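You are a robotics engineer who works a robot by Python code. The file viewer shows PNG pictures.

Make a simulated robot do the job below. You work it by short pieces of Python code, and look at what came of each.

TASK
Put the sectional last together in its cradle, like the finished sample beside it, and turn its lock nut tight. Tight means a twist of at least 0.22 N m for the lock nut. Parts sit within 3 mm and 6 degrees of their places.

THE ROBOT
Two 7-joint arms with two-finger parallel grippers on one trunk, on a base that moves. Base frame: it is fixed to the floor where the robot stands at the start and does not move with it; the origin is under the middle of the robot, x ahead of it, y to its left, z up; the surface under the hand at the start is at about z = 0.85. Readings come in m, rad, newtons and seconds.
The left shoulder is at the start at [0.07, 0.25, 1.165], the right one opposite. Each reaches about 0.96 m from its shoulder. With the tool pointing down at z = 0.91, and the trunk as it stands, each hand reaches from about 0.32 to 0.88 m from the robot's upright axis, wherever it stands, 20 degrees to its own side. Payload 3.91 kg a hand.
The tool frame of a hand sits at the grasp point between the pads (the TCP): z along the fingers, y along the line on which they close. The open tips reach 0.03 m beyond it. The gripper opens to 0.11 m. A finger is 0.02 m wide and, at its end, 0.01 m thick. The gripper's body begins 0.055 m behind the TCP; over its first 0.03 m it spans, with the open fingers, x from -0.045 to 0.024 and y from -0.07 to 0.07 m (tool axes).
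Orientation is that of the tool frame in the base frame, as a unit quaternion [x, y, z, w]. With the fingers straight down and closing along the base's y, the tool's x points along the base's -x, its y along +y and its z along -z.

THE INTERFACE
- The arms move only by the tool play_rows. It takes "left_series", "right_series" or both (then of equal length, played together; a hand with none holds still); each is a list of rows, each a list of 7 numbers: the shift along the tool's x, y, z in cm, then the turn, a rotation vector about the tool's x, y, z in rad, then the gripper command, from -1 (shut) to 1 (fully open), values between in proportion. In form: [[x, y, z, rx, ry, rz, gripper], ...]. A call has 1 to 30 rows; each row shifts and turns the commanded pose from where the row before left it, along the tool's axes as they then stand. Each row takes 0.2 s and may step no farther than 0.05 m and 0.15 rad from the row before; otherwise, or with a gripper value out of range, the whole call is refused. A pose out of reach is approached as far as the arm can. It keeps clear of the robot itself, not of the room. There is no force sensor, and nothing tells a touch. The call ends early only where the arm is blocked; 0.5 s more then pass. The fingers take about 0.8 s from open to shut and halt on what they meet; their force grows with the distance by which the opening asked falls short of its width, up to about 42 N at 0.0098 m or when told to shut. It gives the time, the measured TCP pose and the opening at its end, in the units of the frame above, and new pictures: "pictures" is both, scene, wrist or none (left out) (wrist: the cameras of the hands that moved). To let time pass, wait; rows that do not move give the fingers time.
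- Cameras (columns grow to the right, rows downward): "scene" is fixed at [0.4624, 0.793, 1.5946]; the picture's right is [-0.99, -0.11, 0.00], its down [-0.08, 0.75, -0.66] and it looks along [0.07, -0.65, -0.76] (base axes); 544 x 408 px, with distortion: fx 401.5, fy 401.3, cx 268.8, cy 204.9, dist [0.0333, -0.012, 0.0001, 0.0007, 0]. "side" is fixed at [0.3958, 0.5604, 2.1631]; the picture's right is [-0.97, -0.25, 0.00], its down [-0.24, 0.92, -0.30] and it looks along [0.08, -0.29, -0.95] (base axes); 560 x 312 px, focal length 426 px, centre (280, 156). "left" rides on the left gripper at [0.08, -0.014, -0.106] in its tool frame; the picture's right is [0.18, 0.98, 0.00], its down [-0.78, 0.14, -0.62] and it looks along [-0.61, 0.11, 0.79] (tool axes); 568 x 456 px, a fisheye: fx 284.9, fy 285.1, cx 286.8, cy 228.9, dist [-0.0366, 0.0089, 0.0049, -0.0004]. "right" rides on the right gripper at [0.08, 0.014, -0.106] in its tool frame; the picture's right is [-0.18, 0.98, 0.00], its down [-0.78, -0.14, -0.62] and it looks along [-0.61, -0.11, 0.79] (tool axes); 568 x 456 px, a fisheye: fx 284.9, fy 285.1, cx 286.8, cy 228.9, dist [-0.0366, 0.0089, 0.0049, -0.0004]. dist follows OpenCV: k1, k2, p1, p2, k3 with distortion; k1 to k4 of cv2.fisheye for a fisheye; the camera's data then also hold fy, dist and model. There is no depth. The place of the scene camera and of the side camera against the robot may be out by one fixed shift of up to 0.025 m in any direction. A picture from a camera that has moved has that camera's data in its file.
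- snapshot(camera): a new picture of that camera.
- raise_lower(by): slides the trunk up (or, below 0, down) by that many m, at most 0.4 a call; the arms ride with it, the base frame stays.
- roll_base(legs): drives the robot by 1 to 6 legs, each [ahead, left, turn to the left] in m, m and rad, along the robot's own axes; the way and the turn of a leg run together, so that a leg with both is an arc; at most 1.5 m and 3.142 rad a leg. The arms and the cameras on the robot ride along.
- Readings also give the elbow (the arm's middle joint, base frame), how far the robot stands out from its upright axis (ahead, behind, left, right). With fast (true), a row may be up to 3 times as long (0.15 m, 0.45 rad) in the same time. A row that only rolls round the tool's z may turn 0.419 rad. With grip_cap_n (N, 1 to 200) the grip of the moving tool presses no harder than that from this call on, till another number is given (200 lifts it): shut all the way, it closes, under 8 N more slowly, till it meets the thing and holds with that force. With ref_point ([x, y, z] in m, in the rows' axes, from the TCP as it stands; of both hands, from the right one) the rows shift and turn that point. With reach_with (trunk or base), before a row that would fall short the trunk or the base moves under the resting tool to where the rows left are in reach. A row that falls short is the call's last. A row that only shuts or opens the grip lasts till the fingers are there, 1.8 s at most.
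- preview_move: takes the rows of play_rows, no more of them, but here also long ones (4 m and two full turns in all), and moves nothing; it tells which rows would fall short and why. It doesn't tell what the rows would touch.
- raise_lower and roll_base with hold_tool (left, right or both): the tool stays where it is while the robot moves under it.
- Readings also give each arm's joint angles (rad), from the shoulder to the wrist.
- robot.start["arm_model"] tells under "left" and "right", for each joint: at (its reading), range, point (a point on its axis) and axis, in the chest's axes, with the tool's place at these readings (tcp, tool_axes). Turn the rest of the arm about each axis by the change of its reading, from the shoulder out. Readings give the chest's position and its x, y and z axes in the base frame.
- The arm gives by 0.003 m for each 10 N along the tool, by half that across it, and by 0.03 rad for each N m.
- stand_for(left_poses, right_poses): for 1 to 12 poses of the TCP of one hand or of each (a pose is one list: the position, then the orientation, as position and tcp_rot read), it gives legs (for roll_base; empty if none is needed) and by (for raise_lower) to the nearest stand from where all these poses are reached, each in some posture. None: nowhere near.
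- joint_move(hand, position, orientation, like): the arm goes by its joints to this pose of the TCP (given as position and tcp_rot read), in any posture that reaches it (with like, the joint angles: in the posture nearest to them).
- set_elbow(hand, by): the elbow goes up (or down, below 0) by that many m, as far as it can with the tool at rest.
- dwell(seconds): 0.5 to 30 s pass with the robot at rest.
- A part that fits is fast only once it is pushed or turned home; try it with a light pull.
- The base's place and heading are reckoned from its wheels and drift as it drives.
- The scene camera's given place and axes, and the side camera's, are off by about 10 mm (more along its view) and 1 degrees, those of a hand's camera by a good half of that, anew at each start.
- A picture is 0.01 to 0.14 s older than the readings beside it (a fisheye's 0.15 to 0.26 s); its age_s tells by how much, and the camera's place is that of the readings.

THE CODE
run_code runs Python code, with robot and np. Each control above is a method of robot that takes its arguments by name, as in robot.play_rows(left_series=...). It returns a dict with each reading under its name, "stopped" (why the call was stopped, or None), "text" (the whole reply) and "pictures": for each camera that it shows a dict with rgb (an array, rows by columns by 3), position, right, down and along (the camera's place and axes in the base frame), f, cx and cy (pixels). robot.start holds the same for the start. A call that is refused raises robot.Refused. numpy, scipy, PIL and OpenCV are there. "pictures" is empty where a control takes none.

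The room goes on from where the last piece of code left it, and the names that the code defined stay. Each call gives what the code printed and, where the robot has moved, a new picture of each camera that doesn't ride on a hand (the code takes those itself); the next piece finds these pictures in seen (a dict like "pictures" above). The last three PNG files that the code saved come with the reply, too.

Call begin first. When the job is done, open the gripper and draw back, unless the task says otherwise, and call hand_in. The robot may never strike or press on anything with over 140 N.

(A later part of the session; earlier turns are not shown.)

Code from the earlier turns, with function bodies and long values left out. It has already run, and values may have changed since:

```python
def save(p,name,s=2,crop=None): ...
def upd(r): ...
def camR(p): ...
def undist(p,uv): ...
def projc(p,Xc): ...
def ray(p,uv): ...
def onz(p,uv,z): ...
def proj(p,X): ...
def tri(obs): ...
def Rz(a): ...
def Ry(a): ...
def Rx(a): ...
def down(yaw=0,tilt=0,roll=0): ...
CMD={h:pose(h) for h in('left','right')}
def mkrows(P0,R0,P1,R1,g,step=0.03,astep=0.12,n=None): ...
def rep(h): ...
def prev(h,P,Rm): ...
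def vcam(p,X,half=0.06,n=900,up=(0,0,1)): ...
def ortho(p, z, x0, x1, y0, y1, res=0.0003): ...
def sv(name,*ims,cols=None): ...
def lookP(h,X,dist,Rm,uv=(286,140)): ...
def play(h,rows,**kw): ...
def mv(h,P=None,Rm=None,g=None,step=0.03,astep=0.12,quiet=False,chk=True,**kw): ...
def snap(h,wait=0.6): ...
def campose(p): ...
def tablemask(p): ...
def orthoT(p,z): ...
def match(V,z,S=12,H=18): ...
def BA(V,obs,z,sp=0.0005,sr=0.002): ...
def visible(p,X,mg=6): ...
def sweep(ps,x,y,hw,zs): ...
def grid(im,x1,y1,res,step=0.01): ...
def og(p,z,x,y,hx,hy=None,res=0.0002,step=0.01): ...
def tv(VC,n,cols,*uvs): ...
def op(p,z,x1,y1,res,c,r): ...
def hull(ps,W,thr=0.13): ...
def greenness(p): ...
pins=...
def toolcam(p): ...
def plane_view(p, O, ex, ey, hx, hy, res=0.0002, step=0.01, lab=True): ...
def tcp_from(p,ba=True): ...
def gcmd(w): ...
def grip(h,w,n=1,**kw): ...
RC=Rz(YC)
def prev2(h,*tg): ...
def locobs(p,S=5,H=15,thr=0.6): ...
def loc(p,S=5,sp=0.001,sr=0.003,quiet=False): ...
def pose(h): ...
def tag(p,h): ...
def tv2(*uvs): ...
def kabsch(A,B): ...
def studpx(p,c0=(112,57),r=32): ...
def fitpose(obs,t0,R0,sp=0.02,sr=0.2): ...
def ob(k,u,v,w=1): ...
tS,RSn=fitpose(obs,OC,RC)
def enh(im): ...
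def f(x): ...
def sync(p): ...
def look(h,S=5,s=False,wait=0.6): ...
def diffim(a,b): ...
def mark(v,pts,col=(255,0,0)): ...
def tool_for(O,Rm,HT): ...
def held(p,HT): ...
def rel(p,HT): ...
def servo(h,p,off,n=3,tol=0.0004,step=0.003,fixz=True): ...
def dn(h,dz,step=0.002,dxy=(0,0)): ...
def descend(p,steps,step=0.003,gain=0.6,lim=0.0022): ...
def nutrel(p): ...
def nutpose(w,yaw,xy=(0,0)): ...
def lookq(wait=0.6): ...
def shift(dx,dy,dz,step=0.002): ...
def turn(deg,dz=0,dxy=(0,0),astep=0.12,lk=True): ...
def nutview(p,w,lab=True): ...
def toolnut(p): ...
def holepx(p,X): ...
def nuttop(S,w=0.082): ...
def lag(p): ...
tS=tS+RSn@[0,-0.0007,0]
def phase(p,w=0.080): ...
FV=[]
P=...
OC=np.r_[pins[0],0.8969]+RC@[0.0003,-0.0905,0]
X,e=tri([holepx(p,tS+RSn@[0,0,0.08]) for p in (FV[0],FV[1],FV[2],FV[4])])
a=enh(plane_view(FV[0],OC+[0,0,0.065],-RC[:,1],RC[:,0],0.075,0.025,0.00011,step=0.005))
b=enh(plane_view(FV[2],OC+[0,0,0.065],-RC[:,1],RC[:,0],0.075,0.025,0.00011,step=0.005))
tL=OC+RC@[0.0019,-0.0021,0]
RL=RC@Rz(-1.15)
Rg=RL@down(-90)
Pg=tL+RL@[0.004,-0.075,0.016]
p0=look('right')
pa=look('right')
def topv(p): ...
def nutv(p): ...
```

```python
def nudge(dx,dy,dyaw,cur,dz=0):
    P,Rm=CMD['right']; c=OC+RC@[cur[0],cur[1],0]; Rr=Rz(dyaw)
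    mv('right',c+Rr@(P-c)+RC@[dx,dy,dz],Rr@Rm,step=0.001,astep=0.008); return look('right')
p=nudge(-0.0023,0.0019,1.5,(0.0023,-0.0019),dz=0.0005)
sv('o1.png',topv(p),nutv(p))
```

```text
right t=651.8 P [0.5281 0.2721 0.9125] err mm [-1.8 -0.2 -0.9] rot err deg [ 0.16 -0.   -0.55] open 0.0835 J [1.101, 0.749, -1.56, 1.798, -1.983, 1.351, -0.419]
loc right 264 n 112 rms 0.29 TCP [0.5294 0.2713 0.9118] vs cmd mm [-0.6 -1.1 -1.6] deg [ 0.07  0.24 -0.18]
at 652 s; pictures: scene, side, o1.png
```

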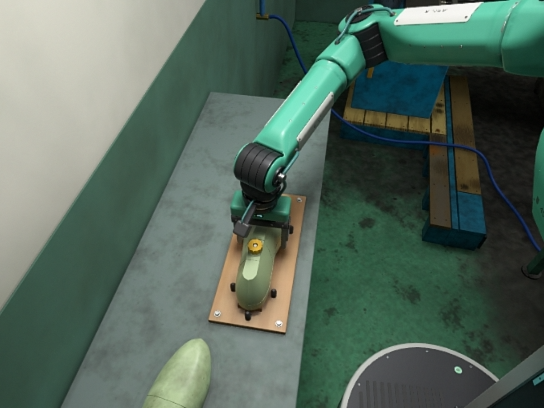

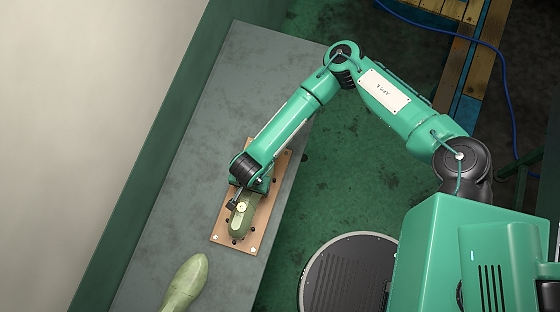

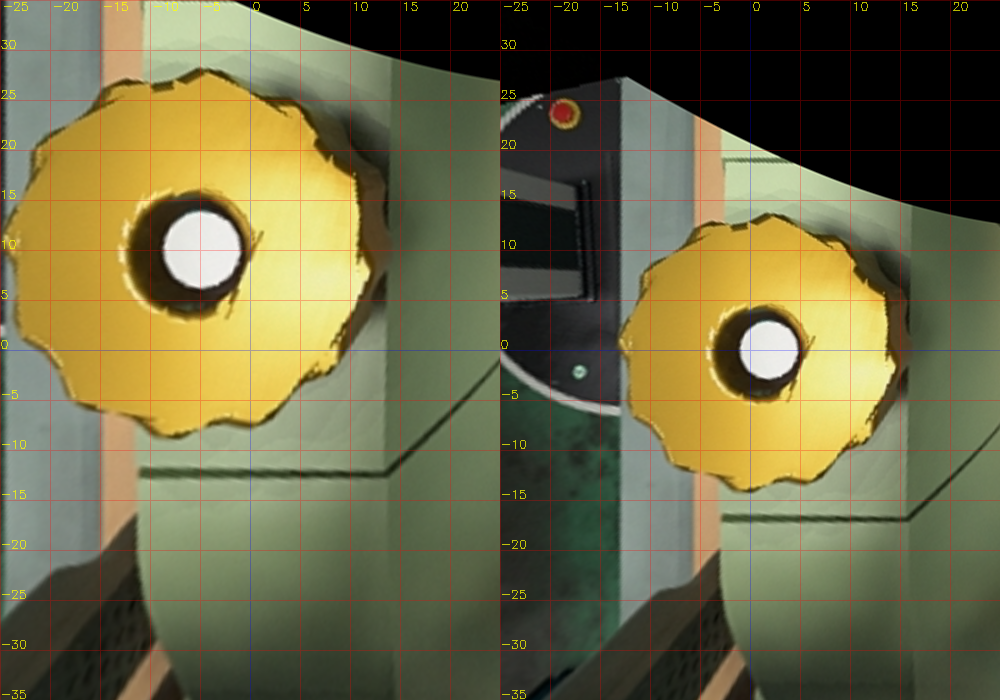

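```python
r=grip('right',0.11)
P,Rm=CMD['right']
print(P)
r=mv('right',P+np.array([0,0,0.05]),step=0.008)
r=mv('right',P+np.array([0,0,0.13]),step=0.02)
print(r['text'] if isinstance(r,dict) else r)
p=look('right')
save(p,'after_release.png')
```

```text
opening 0.1098
[0.5299 0.2723 0.9134]
right t=654.6 P [0.5275 0.2734 0.9632] err mm [-2.4  1.1 -0.2] rot err deg [ 0.07 -0.41 -0.48] open 0.1098 J [1.183, 0.778, -1.543, 1.876, -1.916, 1.417, -0.391]
right t=655.9 P [0.5288 0.2748 1.0437] err mm [-1.1  2.5  0.3] rot err deg [ 0.24 -0.25 -0.55] open 0.1098 J [1.286, 0.801, -1.47, 1.951, -1.799, 1.541, -0.368]
clock: 655.9
left_position: [0.451, 0.8306, 1.1499]
left_tcp_rot: [0.004, 1.0, 0.003, 0.0]
left_opening: 0.1101
left_joint angles: [1.358, 1.306, -1.285, 2.175, 1.566, -1.672, 0.853]
left_elbow: [0.1904, 1.0953, 1.3054]
right_position: [0.5273, 0.27, 1.0422]
right_tcp_rot: [0.729, 0.685, 0.003, 0.0]
right_opening: 0.1098
right_joint angles: [1.286, 0.801, -1.47, 1.951, -1.799, 1.541, -0.368]
right_elbow: [0.3479, -0.0607, 1.2464]
right joints allow a turn about the tool's z of: [3.491, -2.618]
trunk travel left (down, up): [-0.763, 0.177]
robot x, y, heading: [0.0047, 0.4674, -0.002]
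stands out: [0.598, 0.29, 0.708, 0.595]
chest position: [0.0026, 0.4661, 1.3263]
chest axes: [[1.0, -0.0028, -0.0032], [0.0028, 1.0, -0.0006], [0.0032, 0.0006, 1.0]]
loc right 265 n 150 rms 0.30 TCP [0.5285 0.2734 1.0431] vs cmd mm [-1.5  1.  -0.3] deg [ 0.1  -0.2  -0.18]
at 656 s; pictures: scene, side, after_release.png
```

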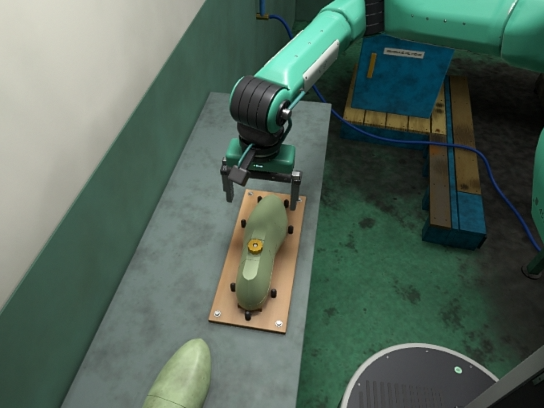

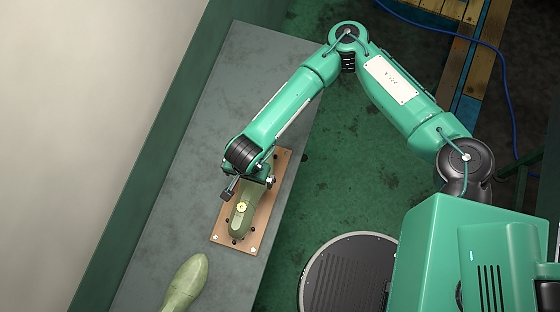

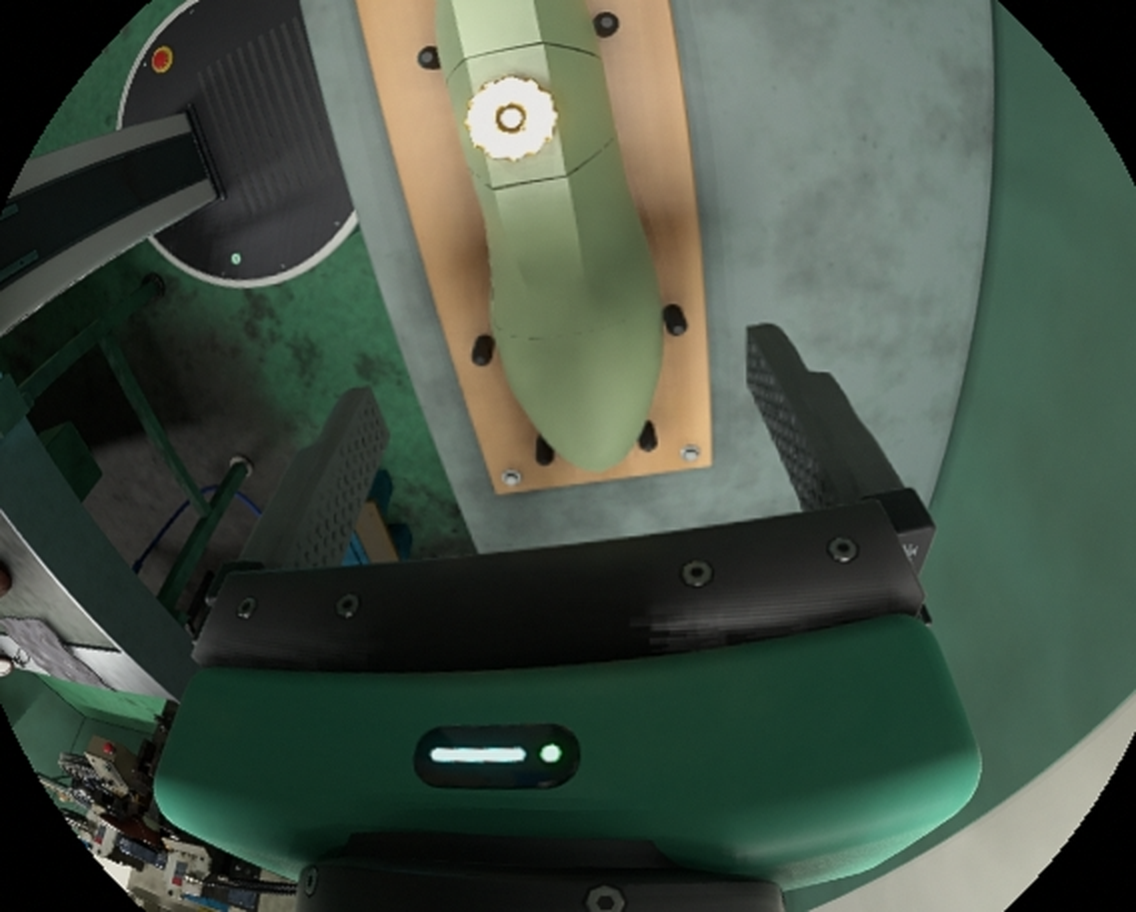

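```python
sv('chk.png',nutv(p),topv(p),cols=2)
im=enh(plane_view(p,OC+RC@[0,-0.04,0.0],RC[:,0],RC[:,1],0.08,0.17,0.0004,step=0.02))
sv('deck.png',im)
```

```text
at 656 s; pictures: chk.png, deck.png
```

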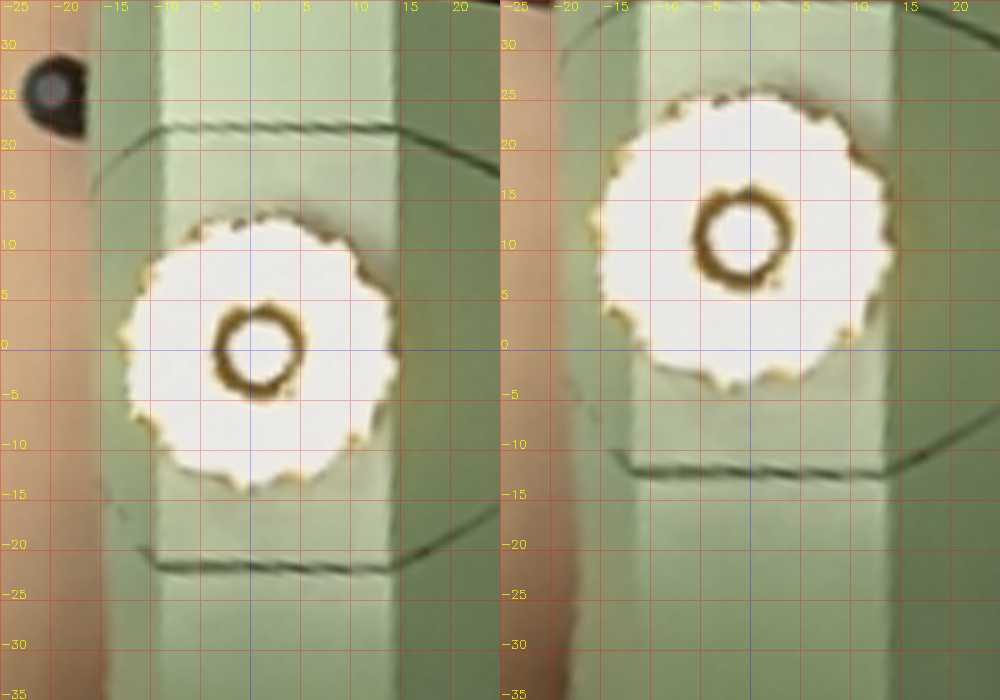

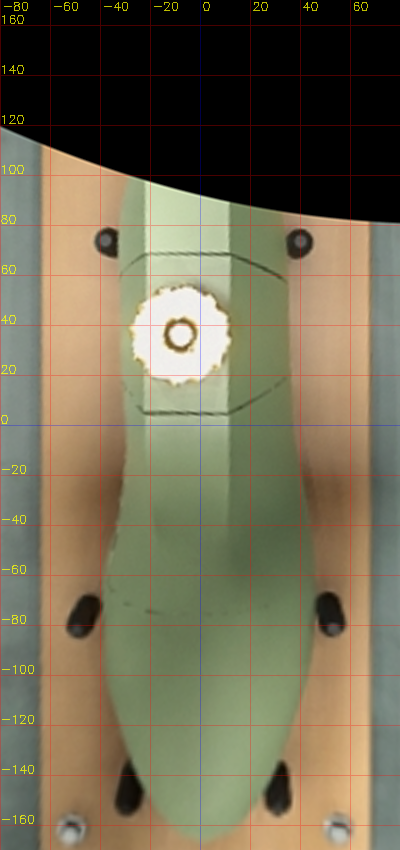

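```python
P,Rm=CMD['right']
r=mv('right',P+np.array([0,0,0.06]),step=0.02)
r=mv('right',np.array([0.45,0.12,1.14]),down(-60),step=0.03)
r=robot.dwell(seconds=2)
print(r['text'])
s=robot.snapshot(camera='scene')['pictures']['scene']
from PIL import Image
Image.fromarray(s['rgb'][160:408,120:340]).resize((880,992),Image.LANCZOS).save('final_scene.png')
```

```text
right t=657.5 P [0.5286 0.2746 1.1015] err mm [-1.3  2.3 -1.9] rot err deg [ 0.24 -0.25 -0.55] open 0.1098 J [1.365, 0.808, -1.412, 1.974, -1.705, 1.628, -0.363]
right t=659.8 P [0.4492 0.121  1.1391] err mm [-0.8  1.  -0.9] rot err deg [ 0.4  -0.23 -0.51] open 0.1098 J [1.384, 1.279, -1.353, 2.192, -1.592, 1.625, -1.182]
clock: 661.8
left_position: [0.4509, 0.829, 1.1514]
left_tcp_rot: [0.004, 1.0, 0.003, 0.0]
left_opening: 0.1101
left_joint angles: [1.356, 1.306, -1.285, 2.173, 1.564, -1.67, 0.852]
left_elbow: [0.1943, 1.0952, 1.3066]
right_position: [0.448, 0.1162, 1.1379]
right_tcp_rot: [0.504, 0.864, 0.004, 0.0]
right_opening: 0.1098
right_joint angles: [1.386, 1.279, -1.353, 2.192, -1.592, 1.625, -1.182]
right_elbow: [0.1977, -0.1634, 1.3086]
trunk travel left (down, up): [-0.763, 0.177]
robot x, y, heading: [0.0047, 0.4674, -0.002]
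stands out: [0.516, 0.29, 0.707, 0.703]
chest position: [0.0026, 0.4651, 1.3264]
chest axes: [[1.0, -0.0028, -0.0028], [0.0028, 1.0, 0.0], [0.0028, 0.0, 1.0]]
at 662 s; pictures: scene, side, final_scene.png
```

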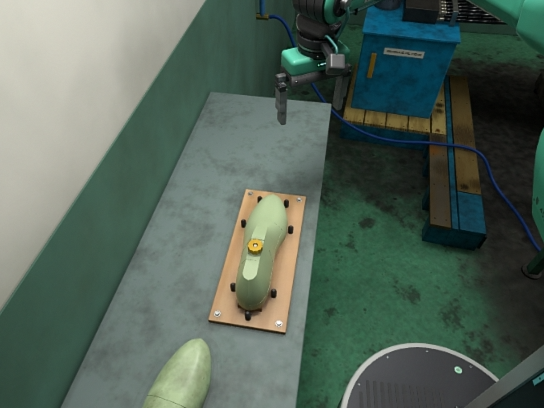

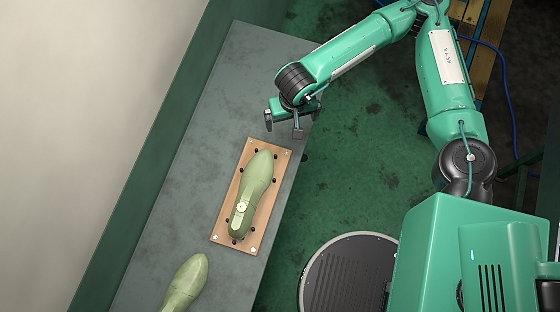

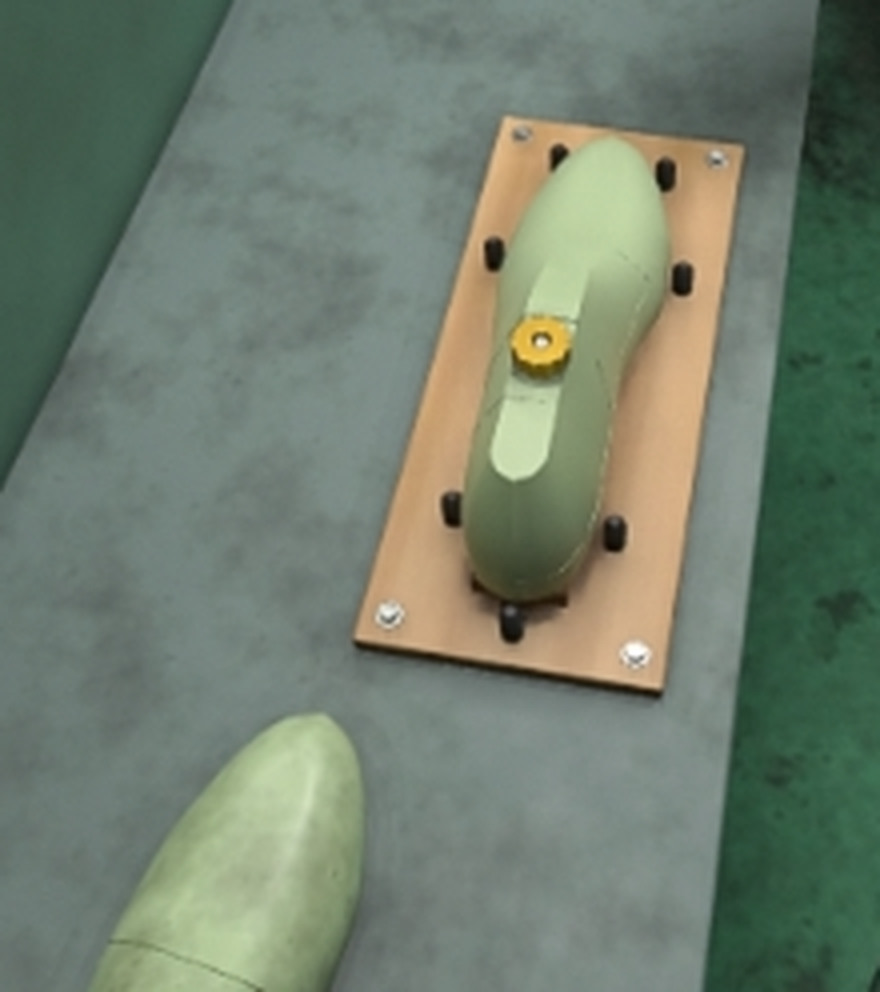

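Request:
hand_in()

```text
Handed in.
```

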